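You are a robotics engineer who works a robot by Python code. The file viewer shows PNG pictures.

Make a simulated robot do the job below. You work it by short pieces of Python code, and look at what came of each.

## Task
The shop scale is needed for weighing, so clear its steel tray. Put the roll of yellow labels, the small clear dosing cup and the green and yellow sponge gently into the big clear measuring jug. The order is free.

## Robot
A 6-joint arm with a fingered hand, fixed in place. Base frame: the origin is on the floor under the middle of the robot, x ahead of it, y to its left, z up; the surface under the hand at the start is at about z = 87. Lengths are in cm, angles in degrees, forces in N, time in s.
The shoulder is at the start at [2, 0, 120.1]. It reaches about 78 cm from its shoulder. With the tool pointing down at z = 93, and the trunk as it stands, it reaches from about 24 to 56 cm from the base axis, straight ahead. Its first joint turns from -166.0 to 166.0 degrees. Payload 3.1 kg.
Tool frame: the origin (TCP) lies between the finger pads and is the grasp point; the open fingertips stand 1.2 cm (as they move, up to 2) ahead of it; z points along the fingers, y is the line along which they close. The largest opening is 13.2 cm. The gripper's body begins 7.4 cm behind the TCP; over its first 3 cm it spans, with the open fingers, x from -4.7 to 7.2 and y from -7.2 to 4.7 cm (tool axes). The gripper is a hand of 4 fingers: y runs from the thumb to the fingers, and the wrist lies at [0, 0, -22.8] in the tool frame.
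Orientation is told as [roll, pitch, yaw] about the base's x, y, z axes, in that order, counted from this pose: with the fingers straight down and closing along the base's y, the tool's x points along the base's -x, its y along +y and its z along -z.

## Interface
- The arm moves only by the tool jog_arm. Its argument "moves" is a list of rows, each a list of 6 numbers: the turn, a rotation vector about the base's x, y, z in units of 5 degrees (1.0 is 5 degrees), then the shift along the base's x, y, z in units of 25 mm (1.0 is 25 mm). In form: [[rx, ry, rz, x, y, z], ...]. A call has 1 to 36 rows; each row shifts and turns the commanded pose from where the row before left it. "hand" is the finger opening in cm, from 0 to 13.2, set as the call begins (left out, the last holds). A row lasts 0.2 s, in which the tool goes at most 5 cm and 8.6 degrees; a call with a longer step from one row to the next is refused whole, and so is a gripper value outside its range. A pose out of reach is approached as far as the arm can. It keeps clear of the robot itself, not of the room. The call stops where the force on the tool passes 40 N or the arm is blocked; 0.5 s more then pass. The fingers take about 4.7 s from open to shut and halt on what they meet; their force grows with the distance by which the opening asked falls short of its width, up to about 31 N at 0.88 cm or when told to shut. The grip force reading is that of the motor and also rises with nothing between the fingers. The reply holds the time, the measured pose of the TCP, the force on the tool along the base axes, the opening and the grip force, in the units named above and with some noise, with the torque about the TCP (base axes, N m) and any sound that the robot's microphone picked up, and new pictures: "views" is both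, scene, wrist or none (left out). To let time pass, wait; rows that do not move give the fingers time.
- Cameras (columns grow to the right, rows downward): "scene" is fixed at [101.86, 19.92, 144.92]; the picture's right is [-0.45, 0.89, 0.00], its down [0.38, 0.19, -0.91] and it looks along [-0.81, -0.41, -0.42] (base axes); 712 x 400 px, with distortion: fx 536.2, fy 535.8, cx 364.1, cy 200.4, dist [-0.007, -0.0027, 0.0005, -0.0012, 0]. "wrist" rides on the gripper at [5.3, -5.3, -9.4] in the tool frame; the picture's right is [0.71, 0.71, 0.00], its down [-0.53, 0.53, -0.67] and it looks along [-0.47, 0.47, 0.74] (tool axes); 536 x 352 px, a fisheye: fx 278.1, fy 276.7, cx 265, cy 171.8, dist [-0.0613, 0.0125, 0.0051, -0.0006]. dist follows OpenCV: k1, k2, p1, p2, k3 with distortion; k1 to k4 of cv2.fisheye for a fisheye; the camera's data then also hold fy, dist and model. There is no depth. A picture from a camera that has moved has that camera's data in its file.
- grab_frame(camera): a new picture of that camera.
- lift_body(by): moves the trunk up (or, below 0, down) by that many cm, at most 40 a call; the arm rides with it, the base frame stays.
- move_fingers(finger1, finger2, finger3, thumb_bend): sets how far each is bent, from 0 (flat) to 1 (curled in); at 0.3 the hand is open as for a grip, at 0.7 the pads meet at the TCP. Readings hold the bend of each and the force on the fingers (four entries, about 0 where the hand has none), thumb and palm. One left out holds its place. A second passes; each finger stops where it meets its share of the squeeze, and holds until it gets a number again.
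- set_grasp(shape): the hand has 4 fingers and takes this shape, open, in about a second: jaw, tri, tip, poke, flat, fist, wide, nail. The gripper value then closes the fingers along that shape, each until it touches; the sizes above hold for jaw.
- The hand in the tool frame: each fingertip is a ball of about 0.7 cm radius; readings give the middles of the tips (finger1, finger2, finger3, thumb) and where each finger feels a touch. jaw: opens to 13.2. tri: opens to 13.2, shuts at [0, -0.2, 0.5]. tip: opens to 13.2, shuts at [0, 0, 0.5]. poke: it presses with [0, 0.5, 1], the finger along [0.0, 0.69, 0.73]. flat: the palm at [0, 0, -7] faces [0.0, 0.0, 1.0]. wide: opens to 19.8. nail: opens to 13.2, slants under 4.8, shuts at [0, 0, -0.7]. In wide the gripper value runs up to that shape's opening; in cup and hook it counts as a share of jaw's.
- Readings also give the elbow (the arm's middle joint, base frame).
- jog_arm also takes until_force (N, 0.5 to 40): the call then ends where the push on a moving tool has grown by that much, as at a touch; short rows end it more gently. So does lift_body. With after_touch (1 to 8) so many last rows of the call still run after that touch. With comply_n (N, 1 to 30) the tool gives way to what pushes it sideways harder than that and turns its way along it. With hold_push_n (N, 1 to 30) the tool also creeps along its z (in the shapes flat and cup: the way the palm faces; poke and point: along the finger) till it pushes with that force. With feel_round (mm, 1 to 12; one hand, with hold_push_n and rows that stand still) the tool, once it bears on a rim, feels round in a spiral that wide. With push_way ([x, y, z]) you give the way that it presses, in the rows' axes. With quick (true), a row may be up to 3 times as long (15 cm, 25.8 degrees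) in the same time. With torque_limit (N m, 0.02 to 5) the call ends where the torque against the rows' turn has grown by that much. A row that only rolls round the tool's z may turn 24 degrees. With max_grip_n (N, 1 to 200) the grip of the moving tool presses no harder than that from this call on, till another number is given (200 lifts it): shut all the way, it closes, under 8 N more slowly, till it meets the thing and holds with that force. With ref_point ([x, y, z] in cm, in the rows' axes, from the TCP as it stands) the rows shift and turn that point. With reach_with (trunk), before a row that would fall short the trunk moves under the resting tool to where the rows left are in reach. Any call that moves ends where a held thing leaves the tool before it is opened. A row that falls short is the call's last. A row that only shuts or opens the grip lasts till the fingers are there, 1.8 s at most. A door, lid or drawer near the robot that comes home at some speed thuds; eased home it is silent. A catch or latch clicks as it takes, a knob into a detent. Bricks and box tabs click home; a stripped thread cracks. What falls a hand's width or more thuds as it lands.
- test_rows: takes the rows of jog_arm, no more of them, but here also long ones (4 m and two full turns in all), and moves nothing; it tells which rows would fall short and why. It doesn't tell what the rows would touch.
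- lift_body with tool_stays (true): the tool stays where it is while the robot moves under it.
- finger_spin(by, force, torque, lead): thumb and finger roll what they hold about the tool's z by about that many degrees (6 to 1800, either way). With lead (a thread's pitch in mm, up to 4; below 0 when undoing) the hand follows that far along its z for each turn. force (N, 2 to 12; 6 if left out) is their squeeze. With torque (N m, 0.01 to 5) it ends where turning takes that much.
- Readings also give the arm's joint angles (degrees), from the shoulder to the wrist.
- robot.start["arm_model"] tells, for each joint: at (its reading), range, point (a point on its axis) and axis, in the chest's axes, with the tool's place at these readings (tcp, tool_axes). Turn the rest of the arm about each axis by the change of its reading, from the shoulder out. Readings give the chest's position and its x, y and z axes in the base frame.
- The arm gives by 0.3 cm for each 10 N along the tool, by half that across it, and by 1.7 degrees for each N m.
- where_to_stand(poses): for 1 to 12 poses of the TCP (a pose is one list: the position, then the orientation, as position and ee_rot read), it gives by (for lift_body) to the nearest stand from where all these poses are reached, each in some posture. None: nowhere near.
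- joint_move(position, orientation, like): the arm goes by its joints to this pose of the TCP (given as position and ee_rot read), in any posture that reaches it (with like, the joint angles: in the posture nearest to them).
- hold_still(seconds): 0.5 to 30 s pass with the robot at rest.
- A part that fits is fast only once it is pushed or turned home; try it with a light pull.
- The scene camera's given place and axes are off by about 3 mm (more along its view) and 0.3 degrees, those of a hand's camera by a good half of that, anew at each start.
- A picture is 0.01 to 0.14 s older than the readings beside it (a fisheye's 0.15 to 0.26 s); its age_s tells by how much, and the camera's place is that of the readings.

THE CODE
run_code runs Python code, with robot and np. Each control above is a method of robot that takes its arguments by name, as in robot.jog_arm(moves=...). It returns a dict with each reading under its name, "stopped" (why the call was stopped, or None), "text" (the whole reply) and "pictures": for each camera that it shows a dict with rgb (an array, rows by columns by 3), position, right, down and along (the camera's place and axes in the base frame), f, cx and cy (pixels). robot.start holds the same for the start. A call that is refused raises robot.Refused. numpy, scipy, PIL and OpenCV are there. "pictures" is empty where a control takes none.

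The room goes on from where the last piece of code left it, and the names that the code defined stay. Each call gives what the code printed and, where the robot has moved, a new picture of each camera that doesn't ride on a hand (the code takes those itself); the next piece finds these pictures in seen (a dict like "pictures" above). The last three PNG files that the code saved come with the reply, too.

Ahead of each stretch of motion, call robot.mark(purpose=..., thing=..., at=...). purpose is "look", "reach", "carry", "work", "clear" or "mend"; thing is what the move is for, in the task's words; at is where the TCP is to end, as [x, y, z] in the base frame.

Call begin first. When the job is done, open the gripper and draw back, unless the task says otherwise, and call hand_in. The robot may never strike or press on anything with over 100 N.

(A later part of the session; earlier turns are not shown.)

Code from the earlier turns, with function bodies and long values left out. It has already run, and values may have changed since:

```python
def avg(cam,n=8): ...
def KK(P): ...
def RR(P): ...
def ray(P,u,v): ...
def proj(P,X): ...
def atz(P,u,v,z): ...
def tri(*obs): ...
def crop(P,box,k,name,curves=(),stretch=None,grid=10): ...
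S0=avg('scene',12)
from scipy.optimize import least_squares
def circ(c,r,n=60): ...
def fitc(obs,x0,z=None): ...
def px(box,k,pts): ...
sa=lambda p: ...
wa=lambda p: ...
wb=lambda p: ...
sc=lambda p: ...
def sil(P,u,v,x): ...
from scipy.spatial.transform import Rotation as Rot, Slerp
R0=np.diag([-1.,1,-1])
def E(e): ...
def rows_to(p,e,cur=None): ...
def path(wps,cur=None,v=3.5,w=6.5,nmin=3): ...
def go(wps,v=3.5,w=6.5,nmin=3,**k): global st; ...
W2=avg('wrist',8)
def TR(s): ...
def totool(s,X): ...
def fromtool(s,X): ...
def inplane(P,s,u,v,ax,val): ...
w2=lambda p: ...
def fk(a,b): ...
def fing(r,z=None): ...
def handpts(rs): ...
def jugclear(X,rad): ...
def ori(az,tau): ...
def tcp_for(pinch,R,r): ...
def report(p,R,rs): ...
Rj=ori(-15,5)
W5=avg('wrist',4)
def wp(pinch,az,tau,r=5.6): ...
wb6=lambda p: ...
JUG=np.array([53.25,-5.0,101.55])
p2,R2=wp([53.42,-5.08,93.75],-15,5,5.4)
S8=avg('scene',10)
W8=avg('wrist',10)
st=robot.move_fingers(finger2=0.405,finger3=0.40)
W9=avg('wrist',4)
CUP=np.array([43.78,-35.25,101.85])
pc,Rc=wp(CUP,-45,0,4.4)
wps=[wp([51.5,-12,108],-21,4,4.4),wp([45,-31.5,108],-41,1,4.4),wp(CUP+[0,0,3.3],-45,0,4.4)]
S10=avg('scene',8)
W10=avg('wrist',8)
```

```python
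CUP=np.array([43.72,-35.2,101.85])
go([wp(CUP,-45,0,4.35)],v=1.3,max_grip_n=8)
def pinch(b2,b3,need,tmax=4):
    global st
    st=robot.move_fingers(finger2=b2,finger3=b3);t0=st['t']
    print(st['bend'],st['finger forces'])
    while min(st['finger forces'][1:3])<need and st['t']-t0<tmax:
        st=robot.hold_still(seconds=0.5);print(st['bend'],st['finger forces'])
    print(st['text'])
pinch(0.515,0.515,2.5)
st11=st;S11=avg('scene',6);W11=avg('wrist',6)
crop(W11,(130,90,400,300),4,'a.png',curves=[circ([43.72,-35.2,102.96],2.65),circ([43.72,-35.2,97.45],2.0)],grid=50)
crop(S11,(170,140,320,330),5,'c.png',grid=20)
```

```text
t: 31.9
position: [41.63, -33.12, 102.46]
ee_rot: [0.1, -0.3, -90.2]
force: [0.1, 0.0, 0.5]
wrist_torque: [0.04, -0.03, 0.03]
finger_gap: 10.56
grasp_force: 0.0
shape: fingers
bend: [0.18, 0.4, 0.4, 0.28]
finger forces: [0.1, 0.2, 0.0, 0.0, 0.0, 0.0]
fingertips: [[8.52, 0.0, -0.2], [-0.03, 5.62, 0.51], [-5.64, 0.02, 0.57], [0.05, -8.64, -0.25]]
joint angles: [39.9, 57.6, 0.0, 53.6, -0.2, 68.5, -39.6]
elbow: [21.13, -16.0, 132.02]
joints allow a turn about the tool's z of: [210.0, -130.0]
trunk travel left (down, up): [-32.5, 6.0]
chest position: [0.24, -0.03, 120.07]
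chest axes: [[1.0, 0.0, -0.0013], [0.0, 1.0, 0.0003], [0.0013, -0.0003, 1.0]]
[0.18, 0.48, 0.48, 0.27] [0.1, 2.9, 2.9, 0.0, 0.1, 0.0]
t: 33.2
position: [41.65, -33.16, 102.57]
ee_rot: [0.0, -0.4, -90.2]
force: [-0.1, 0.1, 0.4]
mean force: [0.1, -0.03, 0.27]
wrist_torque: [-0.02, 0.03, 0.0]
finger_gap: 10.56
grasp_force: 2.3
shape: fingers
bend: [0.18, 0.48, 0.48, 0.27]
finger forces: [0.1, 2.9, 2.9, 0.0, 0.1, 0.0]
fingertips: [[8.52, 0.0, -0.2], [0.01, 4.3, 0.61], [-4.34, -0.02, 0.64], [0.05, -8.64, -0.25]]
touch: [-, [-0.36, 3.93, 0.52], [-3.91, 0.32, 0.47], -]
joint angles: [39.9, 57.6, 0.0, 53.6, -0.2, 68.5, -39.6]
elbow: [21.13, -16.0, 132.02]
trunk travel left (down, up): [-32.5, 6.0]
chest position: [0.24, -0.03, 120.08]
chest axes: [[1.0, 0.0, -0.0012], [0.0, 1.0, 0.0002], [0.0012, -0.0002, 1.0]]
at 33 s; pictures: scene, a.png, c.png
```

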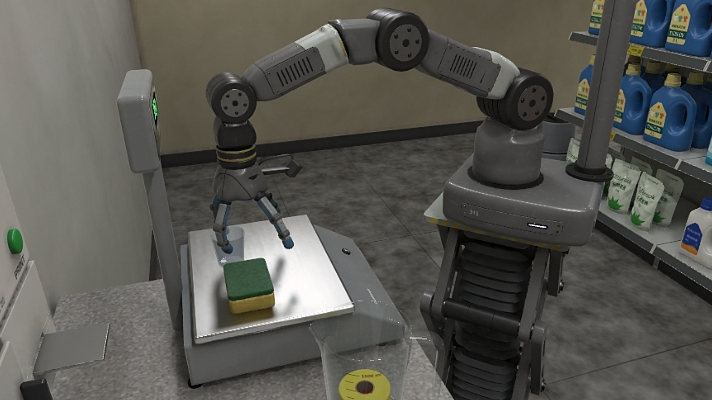

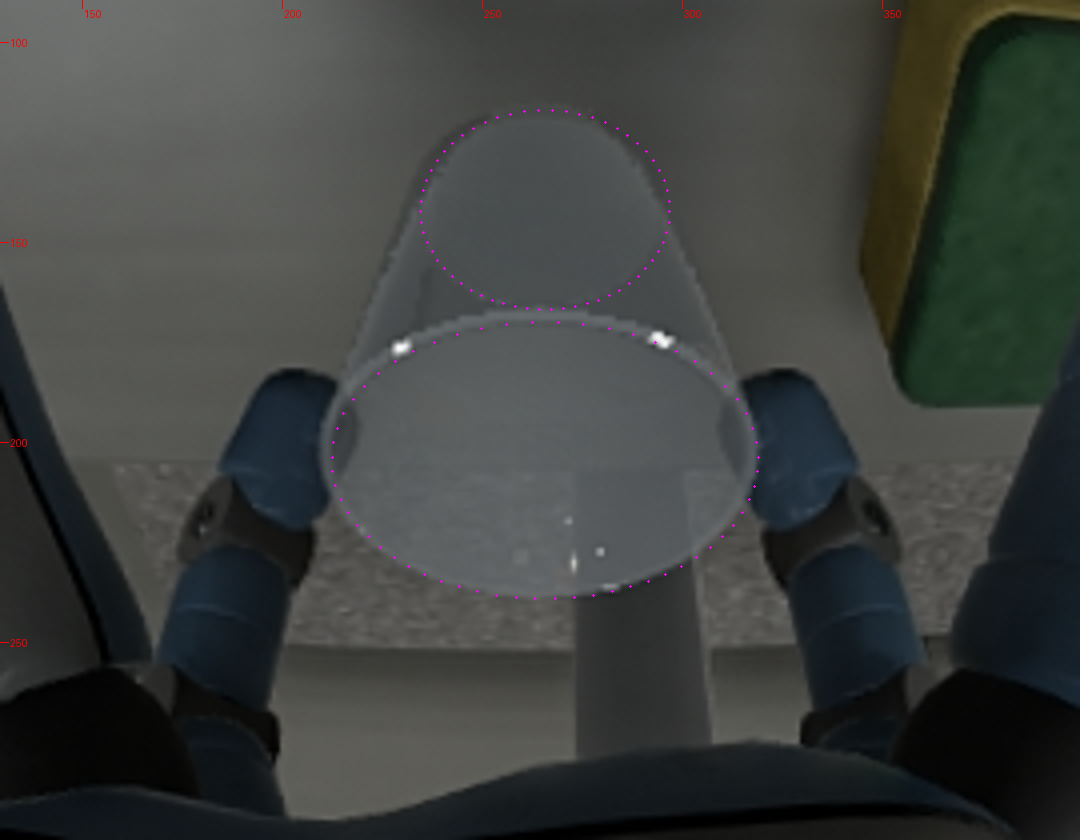

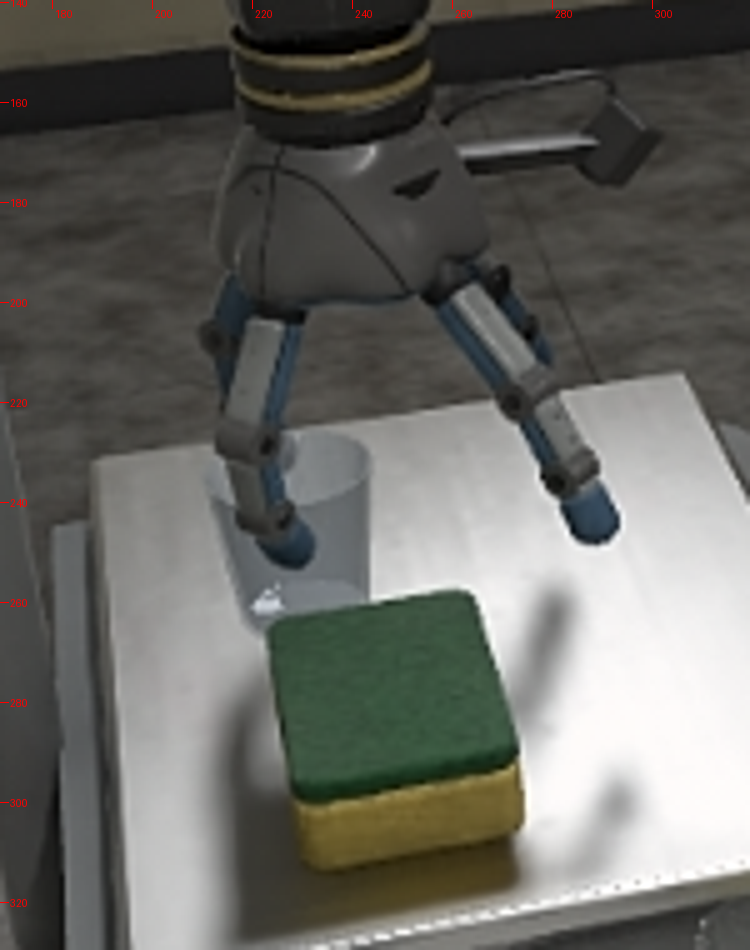

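```python
JUG=np.array([53.27,-5.03,101.55])
D=np.array([np.cos(np.radians(-65)),np.sin(np.radians(-65)),0])
CP=np.r_[JUG[:2],96.3]-2.15*D
pc,Rc=wp(CP,-65,0,4.3);print(report(pc,Rc,[8.5,4.3,4.3,8.5]),report(pc,Rc,[8.5,5.1,5.1,8.5]))
robot.mark(purpose='carry',thing='small clear dosing cup',at=pc.round(2).tolist())
wps=[wp(CUP+[-.2,.2,5],-45,0,4.3),wp([46,-27.5,109],-50,0,4.3),wp([51,-11,109],-61,0,4.3),wp(CP+[0,0,11.3],-65,0,4.3)]
print(robot.test_rows(moves=path(wps,v=3))['text'])
go(wps,v=3)
st12=st;S12=avg('scene',8);W12=avg('wrist',8)
crop(W12,(0,0,536,352),2,'a.png',curves=[circ(JUG,5.9),circ([53.3,-5,91.75],3.5)],grid=50)
crop(S12,(280,180,500,400),5,'c.png',grid=20,stretch=(0,200))
```

```text
{'f2.0': 0.52, 'f2.1': 0.52, 'f2.2': 0.58, 'f3.0': 0.52, 'f3.1': 0.52, 'f3.2': 0.58} {'f2.0': 0.42, 'f2.1': 0.35, 'f2.2': 0.35, 'f3.0': 0.42, 'f3.1': 0.35, 'f3.2': 0.35}
every row is in reach
fingertips at the last pose, as now bent (base frame): [[53.9, 7.7, 108.3], [55.0, -1.8, 107.5], [49.5, -4.3, 107.5], [42.9, 2.6, 108.3]]
t: 34.2
position: [41.22, -32.83, 106.4]
ee_rot: [0.3, 0.3, -90.3]
force: [0.9, -0.1, -0.9]
wrist_torque: [-0.01, 0.0, 0.0]
finger_gap: 10.66
grasp_force: 0.1
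shape: fingers
bend: [0.18, 0.51, 0.51, 0.2]
finger forces: [0.0, 0.0, 0.0, 0.0, 0.0, 0.1]
fingertips: [[8.52, 0.0, -0.2], [0.02, 3.74, 0.53], [-3.77, -0.01, 0.44], [0.0, -8.7, -0.13]]
joint angles: [40.2, 53.9, 0.0, 52.2, 0.4, 73.8, -40.1]
elbow: [20.75, -15.65, 133.69]
joints allow a turn about the tool's z of: [210.0, -130.0]
trunk travel left (down, up): [-32.5, 6.0]
chest position: [0.22, -0.02, 120.08]
chest axes: [[1.0, 0.0, -0.0011], [0.0, 1.0, 0.0002], [0.0011, -0.0002, 1.0]]
stopped in row 4: the held thing left the tool; the commanded pose is now the measured one
at 34 s; pictures: scene, a.png, c.png
```

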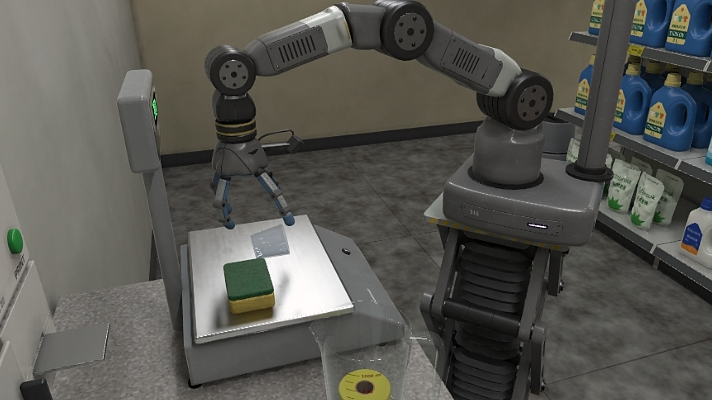

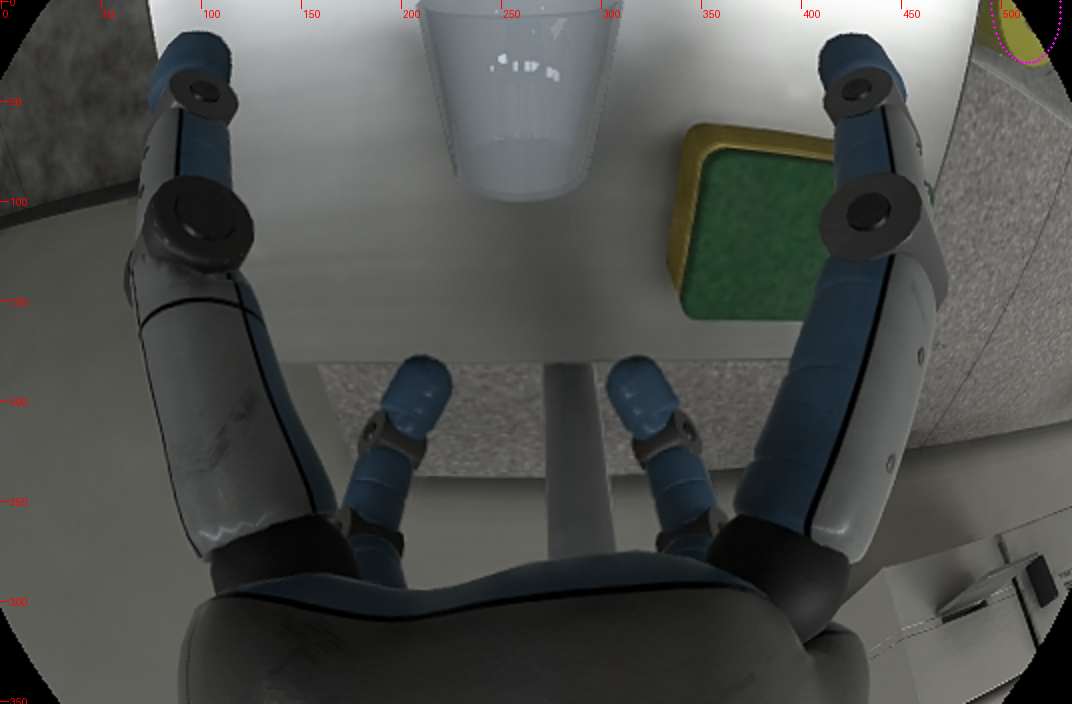

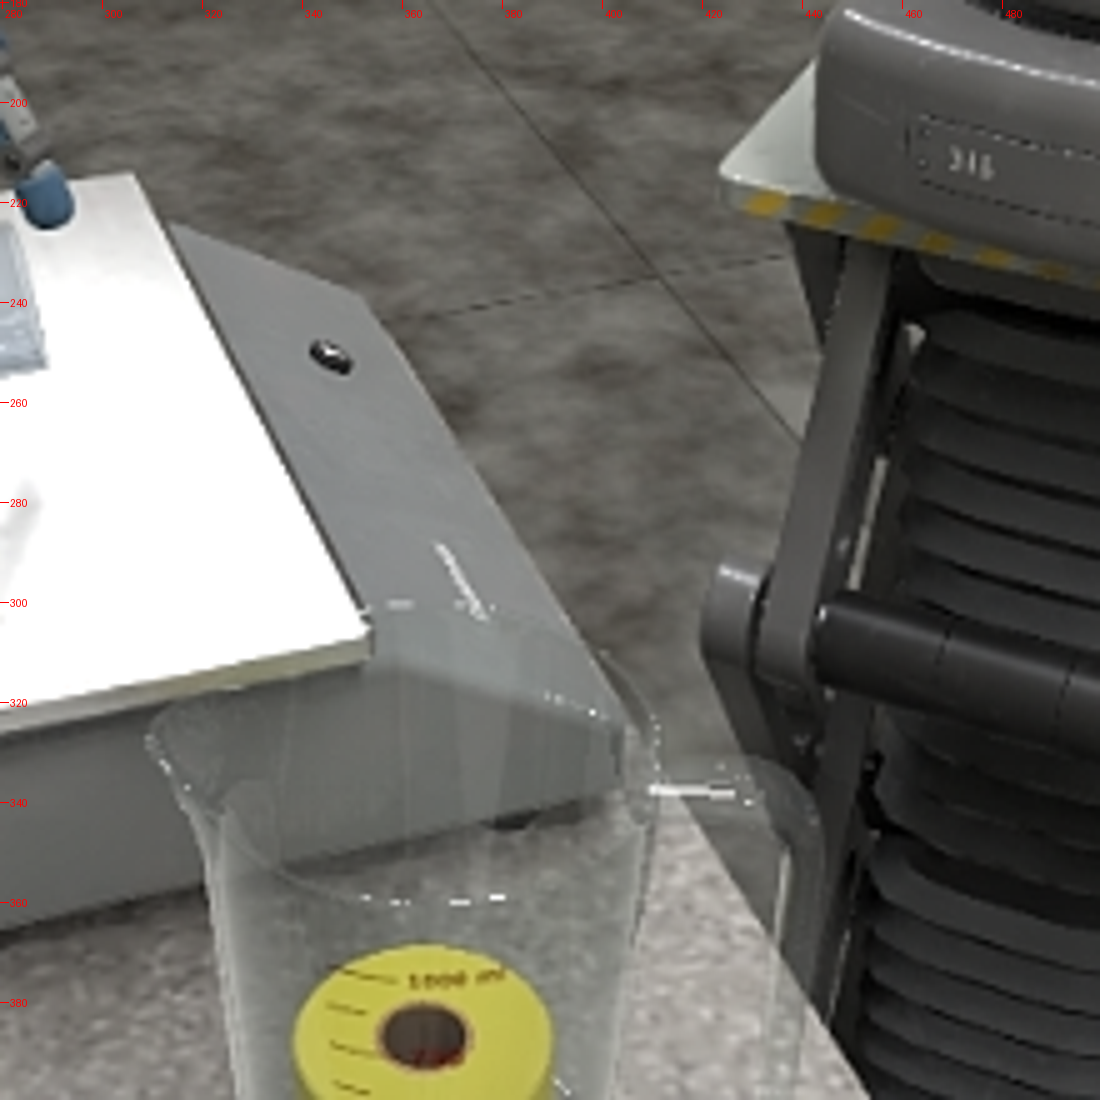

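```python
import time
Sa=avg('scene',4);time.sleep(1.0);S13=avg('scene',10);W13=avg('wrist',10)
print(np.abs(Sa['rgb']-S13['rgb'])[215:265,240:300].mean(),np.abs(Sa['rgb']-S13['rgb'])[270:300,280:320].mean())
crop(W13,(130,0,430,200),4,'a.png',grid=20)
crop(S13,(200,190,330,320),8,'c.png',grid=10)
```

```text
0.3617833333333338 0.34919444444444514
at 34 s; pictures: a.png, c.png
```

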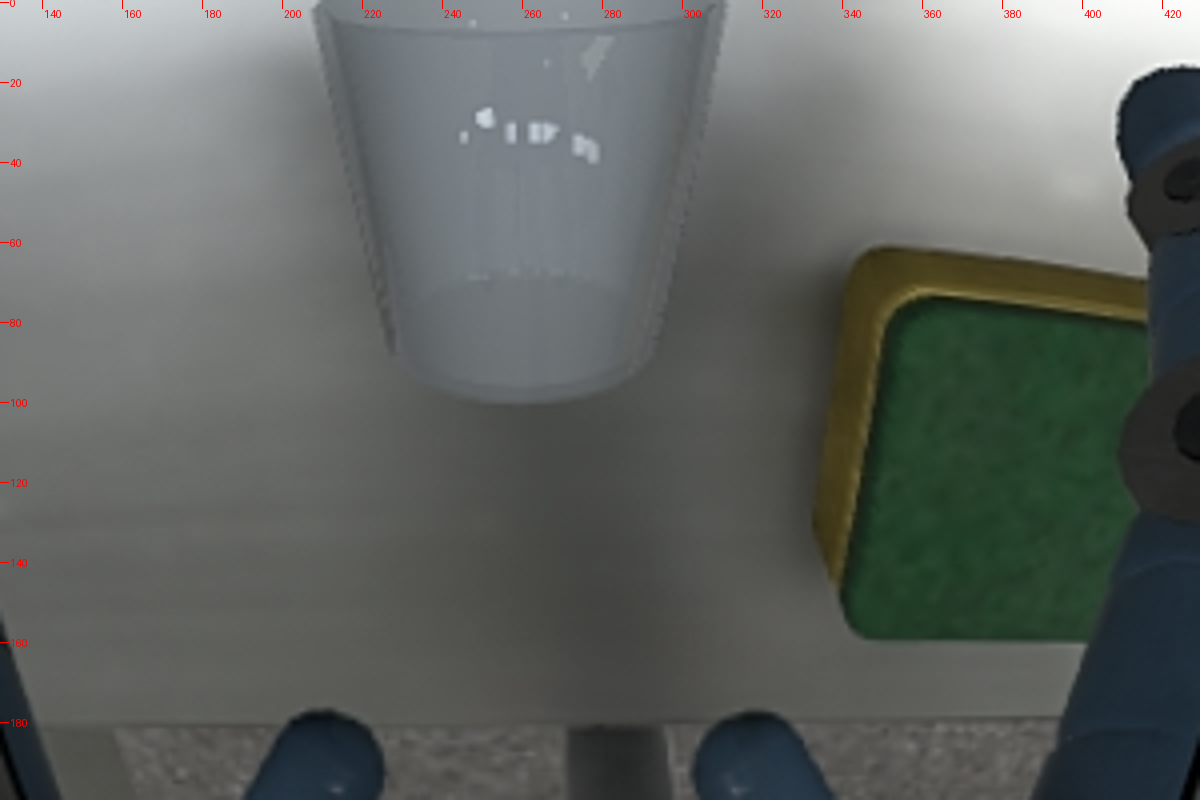

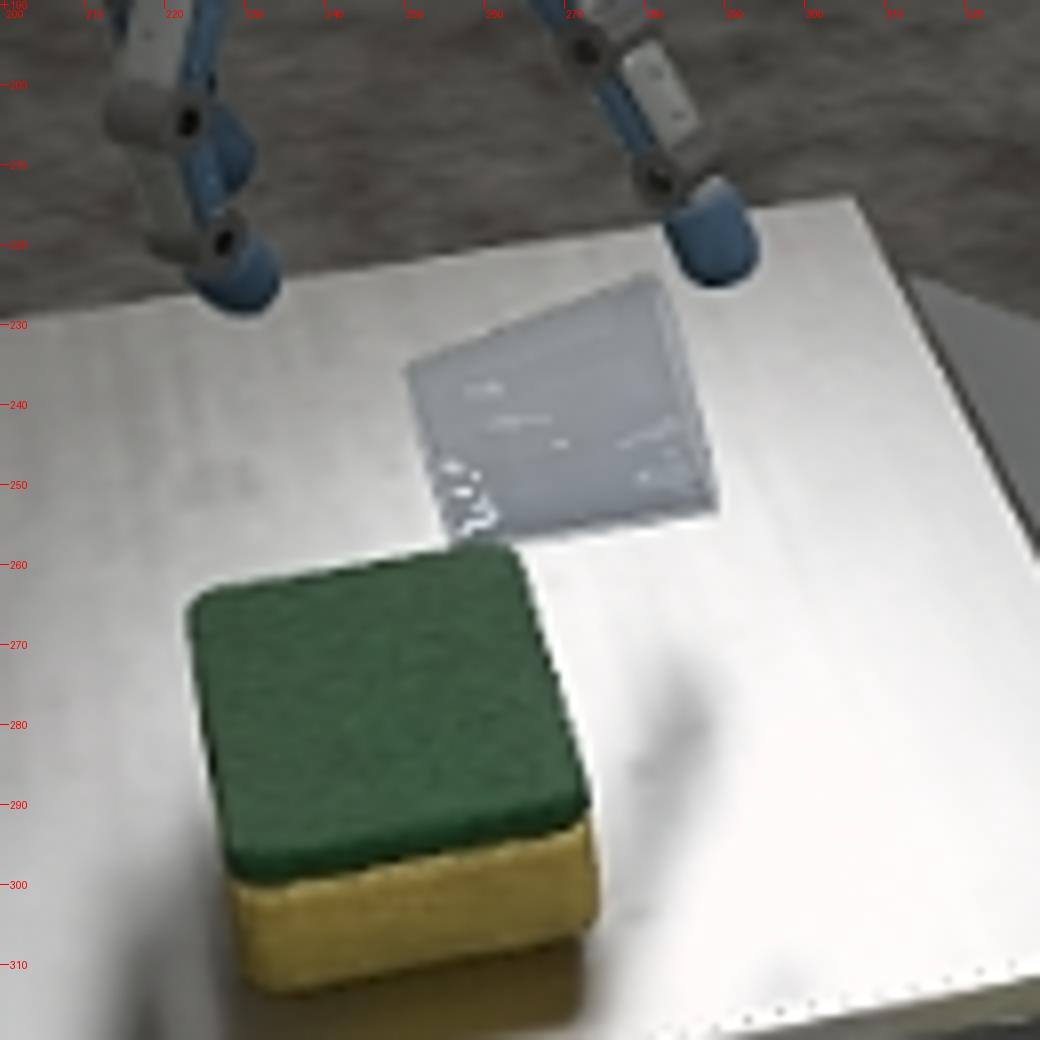

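```python
def cupgeo(x):
    bx,by,az,rb,rt,h=x[:6]; zt=x[6]
    al=np.arctan2(rt-rb,h);az=np.radians(az)
    a=np.array([np.cos(az)*np.cos(al),np.sin(az)*np.cos(al),np.sin(al)])
    b=np.array([bx,by,zt+rb*np.cos(al)]); return b,a,rb,rt,h
def ring(c,a,r,n=72):
    e1=np.cross(a,[0.3,0.1,1]);e1/=np.linalg.norm(e1);e2=np.cross(a,e1);t=np.linspace(0,2*np.pi,n,endpoint=False)
    return c+r*(np.outer(np.cos(t),e1)+np.outer(np.sin(t),e2))
from scipy.spatial import ConvexHull
s13=px((200,190),8,[(403,372),(520,318),(650,271),(672,315),(700,420),(720,510),(620,529),(530,541),(445,540),(422,450)])
w13=px((130,0),4,[(313,10),(348,180),(390,350),(440,388),(520,405),(610,386),(655,350),(692,180),(726,10)])
w13r=px((130,0),4,[(520,36),(400,31),(640,29)])
def res(x):
    b,a,rb,rt,h=cupgeo(x);X=np.vstack([ring(b,a,rb,200),ring(b+a*h,a,rt,200)]);out=[]
    for P,pts,k,off in [(S13,s13,.16,x[7:9]),(W13,w13,.06,0)]:
        eq=ConvexHull(proj(P,X)+off).equations
        out+=[k*(eq[:,:2]@p+eq[:,2]).max() for p in pts]
    q=proj(W13,ring(b+a*h,a,rt,3000));out+=[.06*np.linalg.norm(q-p,axis=1).min() for p in w13r]
    return out+[(x[6]-97.42)*.5,x[7]*.04,x[8]*.04]
r=least_squares(res,[41,-32.5,136,2.05,2.7,5.5,97.4,0,0]);print(r.x.round(2),np.round(r.fun,2));cx_=r.x
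b,a,rb,rt,h=cupgeo(cx_);up=np.array([0,0,1.])-a*a[2];up/=np.linalg.norm(up)
top=b+a*h+up*(rt-.07);wd=top-(b+up*(rb-.07));wd/=np.linalg.norm(wd);print('top rim',top,wd)
crop(W13,(130,0,430,200),4,'a.png',grid=20,curves=[ring(b,a,rb),ring(b+a*h,a,rt)])
crop(S13,(200,190,330,320),8,'c.png',grid=10,curves=[ring(b,a,rb),ring(b+a*h,a,rt),fromtool(st,st['fingertips'])])
AM=robot.start['arm_model']
def FK(q,s=None):
    s=s or st
    Rm=np.eye(3);t=np.zeros(3);pts=[]
    for i in range(7):
        pts.append(Rm@np.array(AM['point'][i])+t)
        if i==2: continue
        ax=np.array(AM['axis'][i]);p=np.array(AM['point'][i]);Ri=Rot.from_rotvec(ax/np.linalg.norm(ax)*(q[i]-AM['at'][i]),degrees=True).as_matrix()
        t=t+Rm@(p-Ri@p);Rm=Rm@Ri
    C=np.array(s['chest axes']).T;c=np.array(s['chest position'])
    return C@(Rm@np.array(AM['tcp'])+t)+c, C@Rm@np.array(AM['tool_axes']).T, np.array(pts)@C.T+c
print(FK(st['joint angles'])[0],st['position'])
def IK(p,R,q0):
    Rt=R.as_matrix()@R0
    def f(q):
        pp,Rm,_=FK(q);return np.r_[pp-p,Rot.from_matrix(Rm@Rt.T).as_rotvec(degrees=True)*.4,(q-q0)*.003]
    r=least_squares(f,np.array(q0,float));return r.x,np.abs(r.fun[:6]).max()
def sim(rows,cur=None):
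    cur=cur or st;p=np.array(cur['position']);R=E(cur['ee_rot']);q=np.array(cur['joint angles']);out=[]
    for r in rows:
        p=p+np.array(r[3:])*2.5;R=Rot.from_rotvec(np.array(r[:3])*5,degrees=True)*R;q,e=IK(p,R,q);out.append((p,R,q,e))
    return out
def tilt(az,t,yaw):
    u=np.array([np.cos(np.radians(az)),np.sin(np.radians(az)),0])
    return Rot.from_rotvec(np.cross([0,0,1],u)*t,degrees=True)*E([0,0,yaw])
PIN=top-wd*0.95
azc=np.degrees(np.arctan2(PIN[1],PIN[0]-2.15))+180;print(PIN,azc)
Rg=tilt(azc,68,azc-270);zg=(Rg.as_matrix()@R0)[:,2];pg=PIN-zg*.5;print(pg,zg)
dirc=np.array([np.cos(np.radians(azc)),np.sin(np.radians(azc)),0])
wps=[(pg+dirc*1+[0,0,8],tilt(azc,20,azc-270)),(pg+dirc*4+[0,0,5],tilt(azc,55,azc-270)),(pg-zg*3.5,Rg)]
rows=path(wps);print(robot.test_rows(moves=rows)['text'])
for p_,R_,q,e in sim(rows):print(p_.round(1),q.round(0),round(e,2))
```

```text
[ 40.67 -32.51 134.57   2.12   2.75   5.61  97.54   1.11   0.48] [-0.   -0.04 -0.05 -0.05 -0.03  0.04 -0.04 -0.05 -0.03 -0.01  0.03  0.05
 -0.02 -0.02  0.05  0.01  0.02  0.03  0.01  0.    0.02  0.02  0.06  0.04
  0.02]
top rim [ 36.96798711 -28.75122812 102.93940129] [-0.68395937  0.69439677  0.2236352 ]
[ 41.29067375 -32.90497657 106.52955803] [41.22, -32.83, 106.4]
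[ 37.61774851 -29.41090506 102.72694785] 140.33347427253284
[ 37.26088814 -29.11498589 102.91425115] [ 0.71372074 -0.59183833 -0.37460659]
every row is in reach
fingertips at the last pose, as now bent (base frame): [[40.1, -20.4, 104.3], [36.3, -28.3, 107.6], [32.8, -30.2, 104.0], [32.1, -24.9, 96.2]]
[ 41.  -32.6 106.8] [ 40.  52.   0.  55.   1.  72. -37.] 0.0
[ 40.7 -32.3 107.2] [ 40.  50.   0.  58.   1.  71. -34.] 0.0
[ 40.4 -32.  107.7] [ 40.  48.  -0.  62.   1.  69. -31.] 0.0
[ 39.9 -31.6 108.2] [ 40.  45.  -0.  66.   1.  67. -27.] 0.0
[ 39.4 -31.1 108.9] [ 40.  41.  -0.  71.   1.  64. -21.] 0.0
[ 38.8 -30.6 109.5] [ 40.  37.  -0.  77.   1.  60. -16.] 0.0
[ 38.2 -30.  110.1] [ 40.  32.  -0.  84.   1.  54. -10.] 0.0
[ 37.5 -29.4 110.6] [40. 27. -0. 92.  1. 48. -5.] 0.0
[ 36.9 -28.8 110.9] [40. 23. -0. 99.  0. 41. -1.] 0.0
[ 36.3 -28.3 110.9] [ 40.  19.  -0. 107.  -0.  33.   0.] 0.0
[ 35.6 -27.8 110.6] [ 40.  15.   0. 116.  -0.  21.   0.] 0.0
[ 35.  -27.3 110.1] [ 40.  12.   0. 126.  -0.   8.   1.] 0.0
[ 34.6 -26.9 109.4] [ 40.  11.   0. 134.   0.  -7.  -0.] 0.0
[ 34.3 -26.7 108.7] [ 40.  12.   0. 140.   0. -21.  -0.] 0.0
[ 34.2 -26.6 108.1] [ 40.  16.   0. 144.   0. -34.  -0.] 0.0
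[ 34.2 -26.6 107.3] [ 40.  20.   0. 146.   0. -44.   0.] 0.0
[ 34.3 -26.7 106.4] [ 40.  25.   0. 147.   0. -53.   0.] 0.0
[ 34.5 -26.8 105.6] [ 40.  30.   0. 147.   0. -61.   0.] 0.0
[ 34.6 -26.9 104.9] [ 40.  34.   0. 146.   0. -66.   0.] 0.0
[ 34.8 -27.  104.2] [ 40.  37.   0. 146.   0. -71.   0.] 0.0
at 34 s; pictures: scene, a.png, c.png
```

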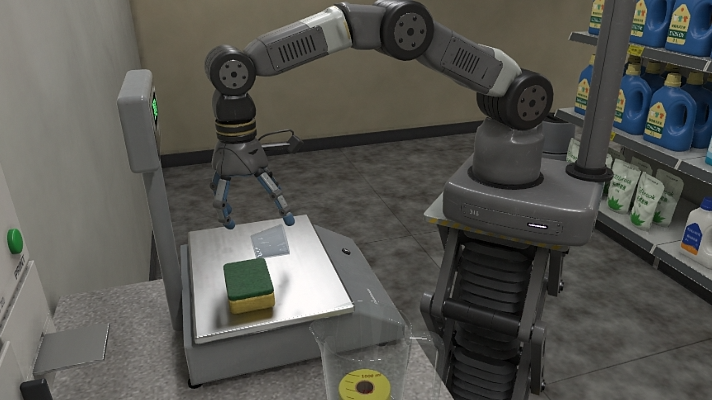

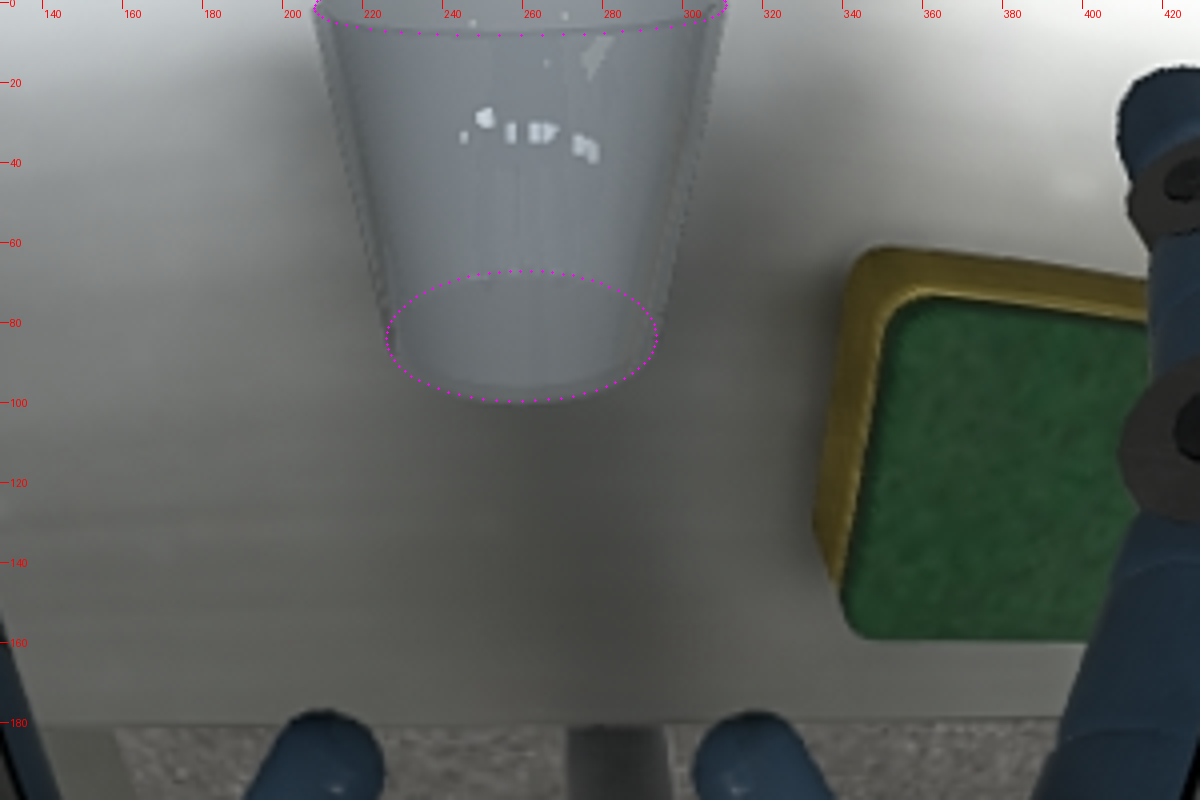

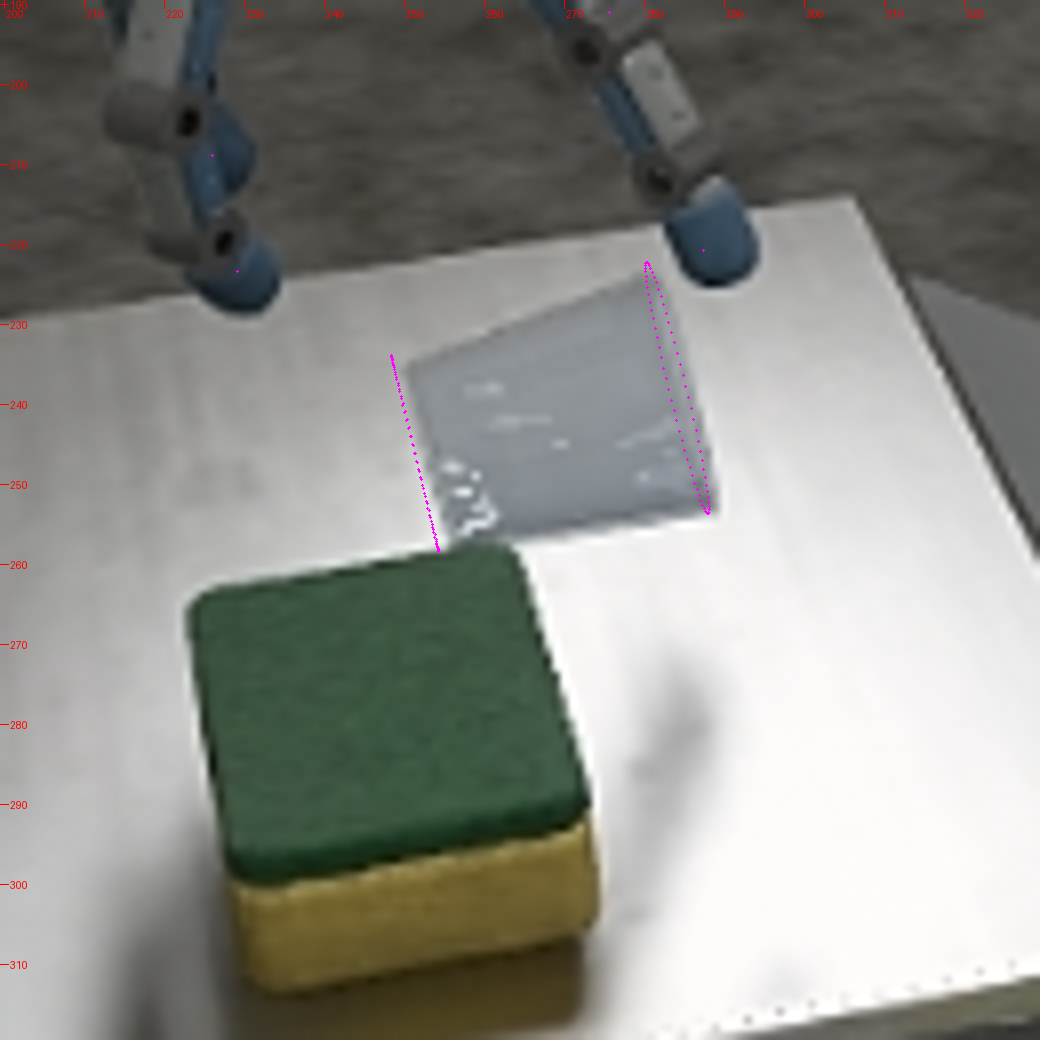

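```python
Rg=tilt(azc,67,azc-270);zg=(Rg.as_matrix()@R0)[:,2];pg=PIN-zg*.5
pre=pg+wd*2.6
wps=[(pg+dirc*0+[0,0,7],tilt(azc,20,azc-270)),(pg+dirc*2.6+[0,0,4.5],tilt(azc,54,azc-270)),(pre,Rg)]
rows=path(wps,w=5.2);print(len(rows),robot.test_rows(moves=rows)['text'])
cuppts=np.vstack([ring(b+a*h*t,a,rb+(rt-rb)*t) for t in np.linspace(0,1,12)])
from scipy.spatial import cKDTree
kt=cKDTree(cuppts);ok=True
for i,(p_,R_,q,e) in enumerate(sim(rows)):
    g=max(2.0,13.2-2.6*.2*i)/2+.7;H,rad,lab=handpts([9.6,g,9.6,g]);X=H@(R_.as_matrix()@R0).T+p_
    c1=(kt.query(X)[0]-rad).min();c2=(X[:,2]-rad).min()-97.5;ok&=c1>.4 and c2>1
    print(q.round(0),round(c1,1),round(c2,1))
assert ok
robot.mark(purpose='mend',thing='small clear dosing cup',at=pg.round(2).tolist())
st=robot.set_grasp(shape='tip');print(st['text'])
go(wps,w=5.2,hand=2.0,max_grip_n=10)
st14=st;S14=avg('scene',8);W14=avg('wrist',8)
crop(W14,(0,0,536,352),2,'a.png',grid=50,curves=[ring(b,a,rb),ring(b+a*h,a,rt),fromtool(st,st['fingertips'])])
crop(S14,(220,140,420,320),6,'c.png',grid=10)
```

```text
24 every row is in reach
fingertips at the last pose, as now bent (base frame): [[40.8, -20.7, 103.6], [37.0, -28.6, 106.8], [33.5, -30.5, 103.3], [32.7, -25.1, 95.6]]
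[ 40.  52.  -0.  55.   1.  73. -38.] 4.1 7.9
[ 40.  51.  -0.  57.   1.  72. -36.] 4.0 8.1
[ 40.  49.  -0.  59.   1.  70. -33.] 4.0 8.3
[ 40.  48.   0.  62.   1.  69. -30.] 4.0 8.6
[ 40.  45.   0.  65.   1.  67. -26.] 4.1 8.9
[ 40.  43.   0.  70.   1.  64. -22.] 4.3 9.1
[ 40.  39.  -0.  74.   1.  60. -17.] 4.5 9.4
[ 40.  36.  -0.  80.   1.  56. -12.] 4.8 9.6
[40. 32. -0. 86.  1. 51. -8.] 5.0 9.7
[40. 29. -0. 92.  1. 46. -3.] 5.2 9.8
[40. 25. -0. 98.  0. 39. -1.] 5.3 9.7
[ 40.  22.  -0. 104.  -0.  32.   0.] 5.3 9.6
[ 40.  19.  -0. 112.  -0.  23.   0.] 5.1 9.2
[ 40.  16.  -0. 119.  -0.  13.   0.] 4.8 8.7
[ 40.  14.  -0. 127.   1.   1.  -1.] 4.4 8.1
[ 40.  14.  -0. 133.  -0. -11.   0.] 4.0 7.6
[ 40.  16.  -0. 137.  -0. -22.   0.] 3.6 7.1
[ 40.  18.  -0. 140.   0. -32.   0.] 3.2 6.5
[ 40.  21.  -0. 142.   0. -40.  -0.] 2.8 5.9
[ 39.  25.  -0. 143.   0. -48.  -0.] 2.3 5.2
[ 39.  29.  -0. 144.   0. -55.  -0.] 2.0 4.5
[ 39.  32.  -0. 144.   1. -60.  -0.] 1.8 3.9
[ 39.  36.  -0. 144.   1. -65.   0.] 1.7 3.3
[ 39.  38.  -0. 144.   1. -69.   0.] 1.4 2.6
t: 35.1
position: [41.23, -32.83, 106.36]
ee_rot: [0.2, 0.3, -90.3]
force: [0.1, -0.1, 0.3]
wrist_torque: [0.01, -0.01, -0.01]
finger_gap: 13.08
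grasp_force: 0.1
shape: tip
bend: [0.08, 0.31, 0.12, 0.29]
finger forces: [0.0, 0.0, 0.1, 0.1, 0.0, 0.0]
fingertips: [[9.31, 0.02, -0.7], [-0.04, 7.2, 0.49], [-9.06, 0.0, -0.47], [-0.05, -7.26, 0.58]]
joint angles: [40.2, 53.9, 0.0, 52.2, 0.4, 73.8, -40.1]
elbow: [20.75, -15.65, 133.69]
trunk travel left (down, up): [-32.5, 6.0]
chest position: [0.24, -0.02, 120.08]
chest axes: [[1.0, 0.0, -0.0012], [0.0, 1.0, 0.0002], [0.0012, -0.0002, 1.0]]
t: 40.3
position: [35.46, -27.1, 103.69]
ee_rot: [67.1, -0.1, -129.8]
force: [-0.5, -0.1, -0.1]
wrist_torque: [-0.04, 0.01, -0.02]
finger_gap: 2.0
grasp_force: 0.0
shape: tip
bend: [0.06, 0.64, 0.08, 0.64]
finger forces: [0.0, 0.1, 0.0, 0.0, 0.1, 0.0]
fingertips: [[9.61, 0.03, -0.86], [0.05, 1.67, 0.48], [-9.33, -0.01, -0.76], [-0.03, -1.63, 0.39]]
joint angles: [38.7, 37.9, 0.0, 143.9, 1.1, -68.9, 0.0]
elbow: [17.46, -12.11, 139.69]
joints allow a turn about the tool's z of: [170.0, -170.0]
trunk travel left (down, up): [-32.5, 6.0]
chest position: [0.2, 0.01, 120.08]
chest axes: [[1.0, 0.0, -0.0009], [0.0, 1.0, -0.0001], [0.0009, 0.0001, 1.0]]
at 40 s; pictures: scene, a.png, c.png
```

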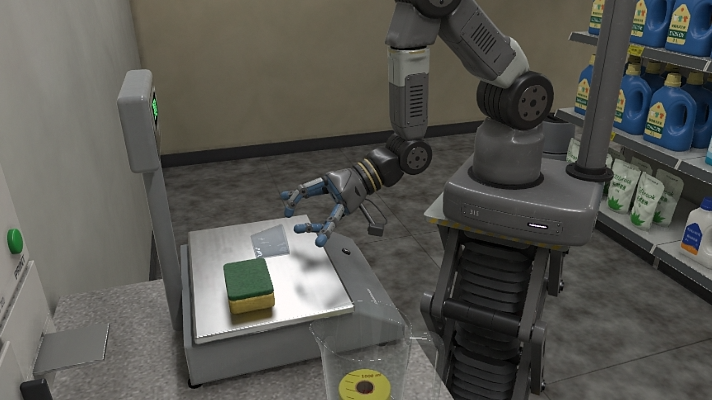

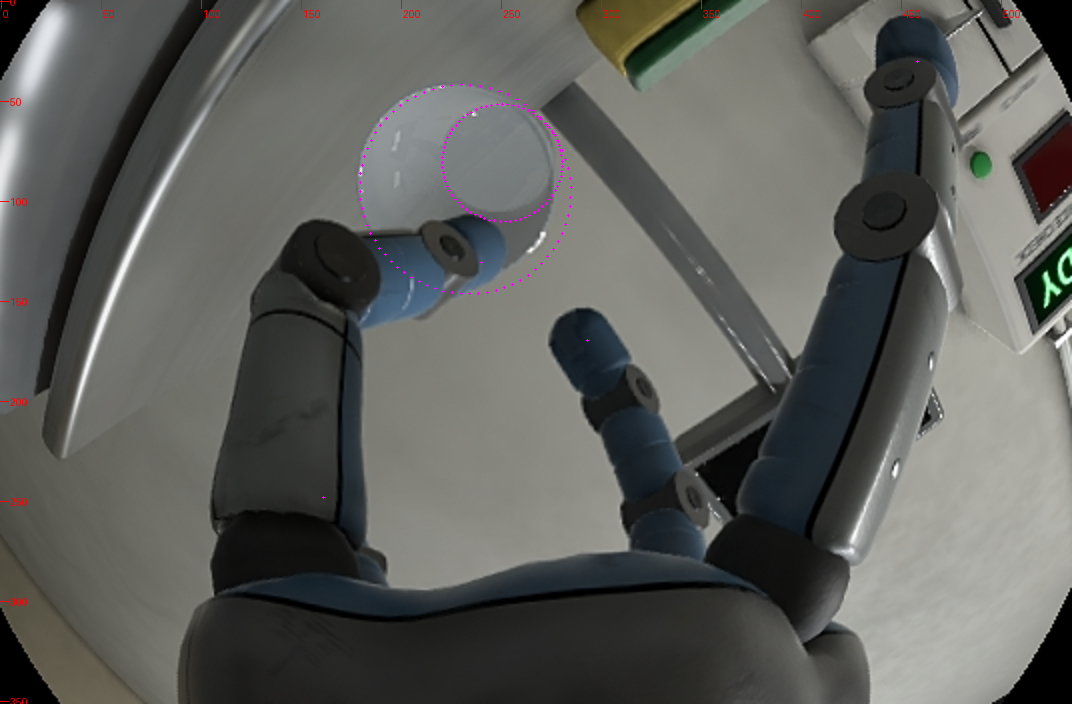

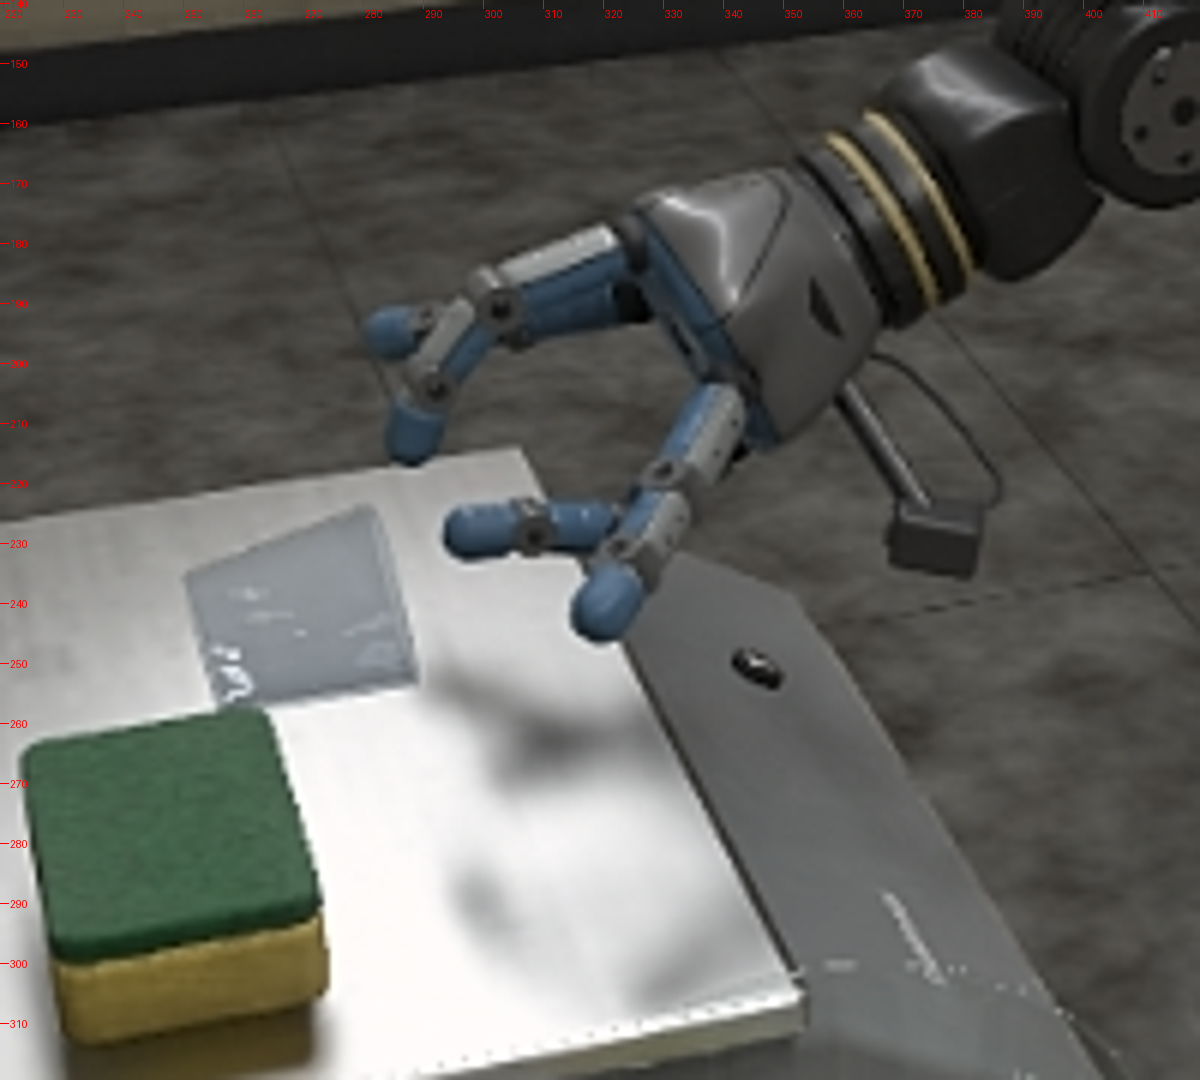

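```python
crop(W14,(165,25,305,165),7,'a.png',grid=20,stretch=(60,170))
```

```text
at 40 s; pictures: a.png
```

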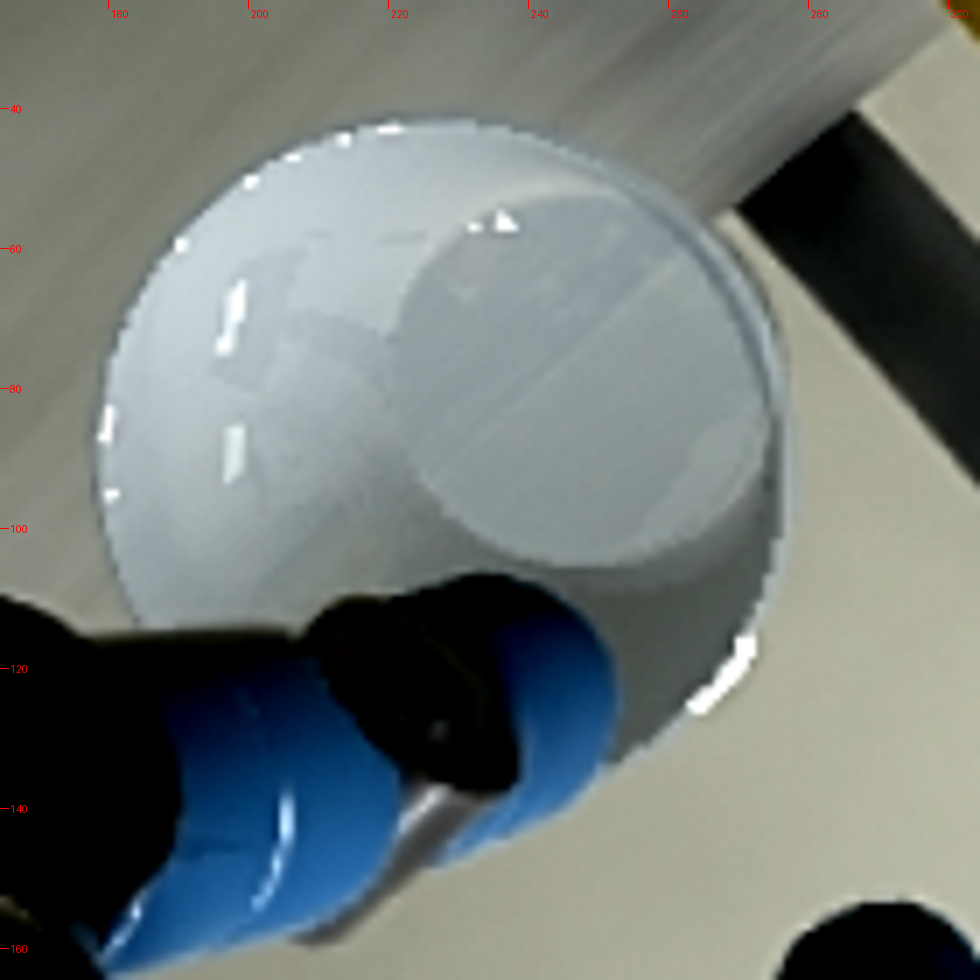

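```python
w14=px((165,25),7,[(93,460),(125,615),(115,335),(175,236),(245,173),(342,129),(440,115),(580,145),(700,230),(770,335),(797,470),(762,648),(705,720),(630,768)])
def res2(x):
    b,a,rb,rt,h=cupgeo(x);q=proj(W14,ring(b+a*h,a,rt,3000));eq=ConvexHull(q).equations
    r=res(x);r[-3]*=.2
    return r+[.08*(eq[:,:2]@p+eq[:,2]).max() for p in w14]
r=least_squares(res2,cx_);print(r.x.round(2),np.round(r.fun,2));cx2=r.x
b,a,rb,rt,h=cupgeo(cx2);up=np.array([0,0,1.])-a*a[2];up/=np.linalg.norm(up)
top=b+a*h+up*(rt-.07);wd=top-(b+up*(rb-.07));wd/=np.linalg.norm(wd);print('top rim',top,wd,totool(st,top))
crop(W14,(165,25,305,165),7,'a.png',grid=20,stretch=(60,170),curves=[ring(b,a,rb),ring(b+a*h,a,rt)])
# sponge & tray height check in this view
print([tri((W14,*w2([p])[0]),(W13,*px((130,0),4,[q])[0])) for p,q in [((578,12),(815,540)),((637,90),(845,635))]])
print(fromtool(st,st['fingertips']))
crop(S14,(220,170,360,290),8,'c.png',grid=10,curves=[fromtool(st,st['fingertips']),ring(b+a*h,a,rt)])
```

```text
[ 40.72 -32.56 135.47   2.16   2.7    5.58  97.32   1.52  -0.69] [ 0.01 -0.05  0.01 -0.08 -0.06  0.07 -0.01 -0.05 -0.04 -0.03  0.07  0.05
 -0.04 -0.02  0.08  0.03  0.01  0.12  0.21  0.01  0.06  0.02 -0.01  0.06
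 -0.03  0.    0.04  0.01 -0.01 -0.01 -0.02 -0.02 -0.03 -0.04 -0.03 -0.06
  0.03 -0.   -0.1 ]
top rim [ 36.94103242 -28.83620236 102.6175303 ] [-0.6998785   0.68840012  0.19046095] [-0.38400005 -0.11333976  2.48952706]
[(array([ 49.87, -32.85,  95.58]), [0.2, 0.2]), (array([ 48.69, -32.5 , 100.31]), [0.23, 0.23])]
[[ 41.01216916 -19.2166859  104.035509  ]
 [ 36.33248566 -27.75877714 105.04151081]
 [ 28.94724014 -33.81705796 103.99280583]
 [ 35.22766423 -26.94922898 102.03676433]]
at 40 s; pictures: a.png, c.png
```

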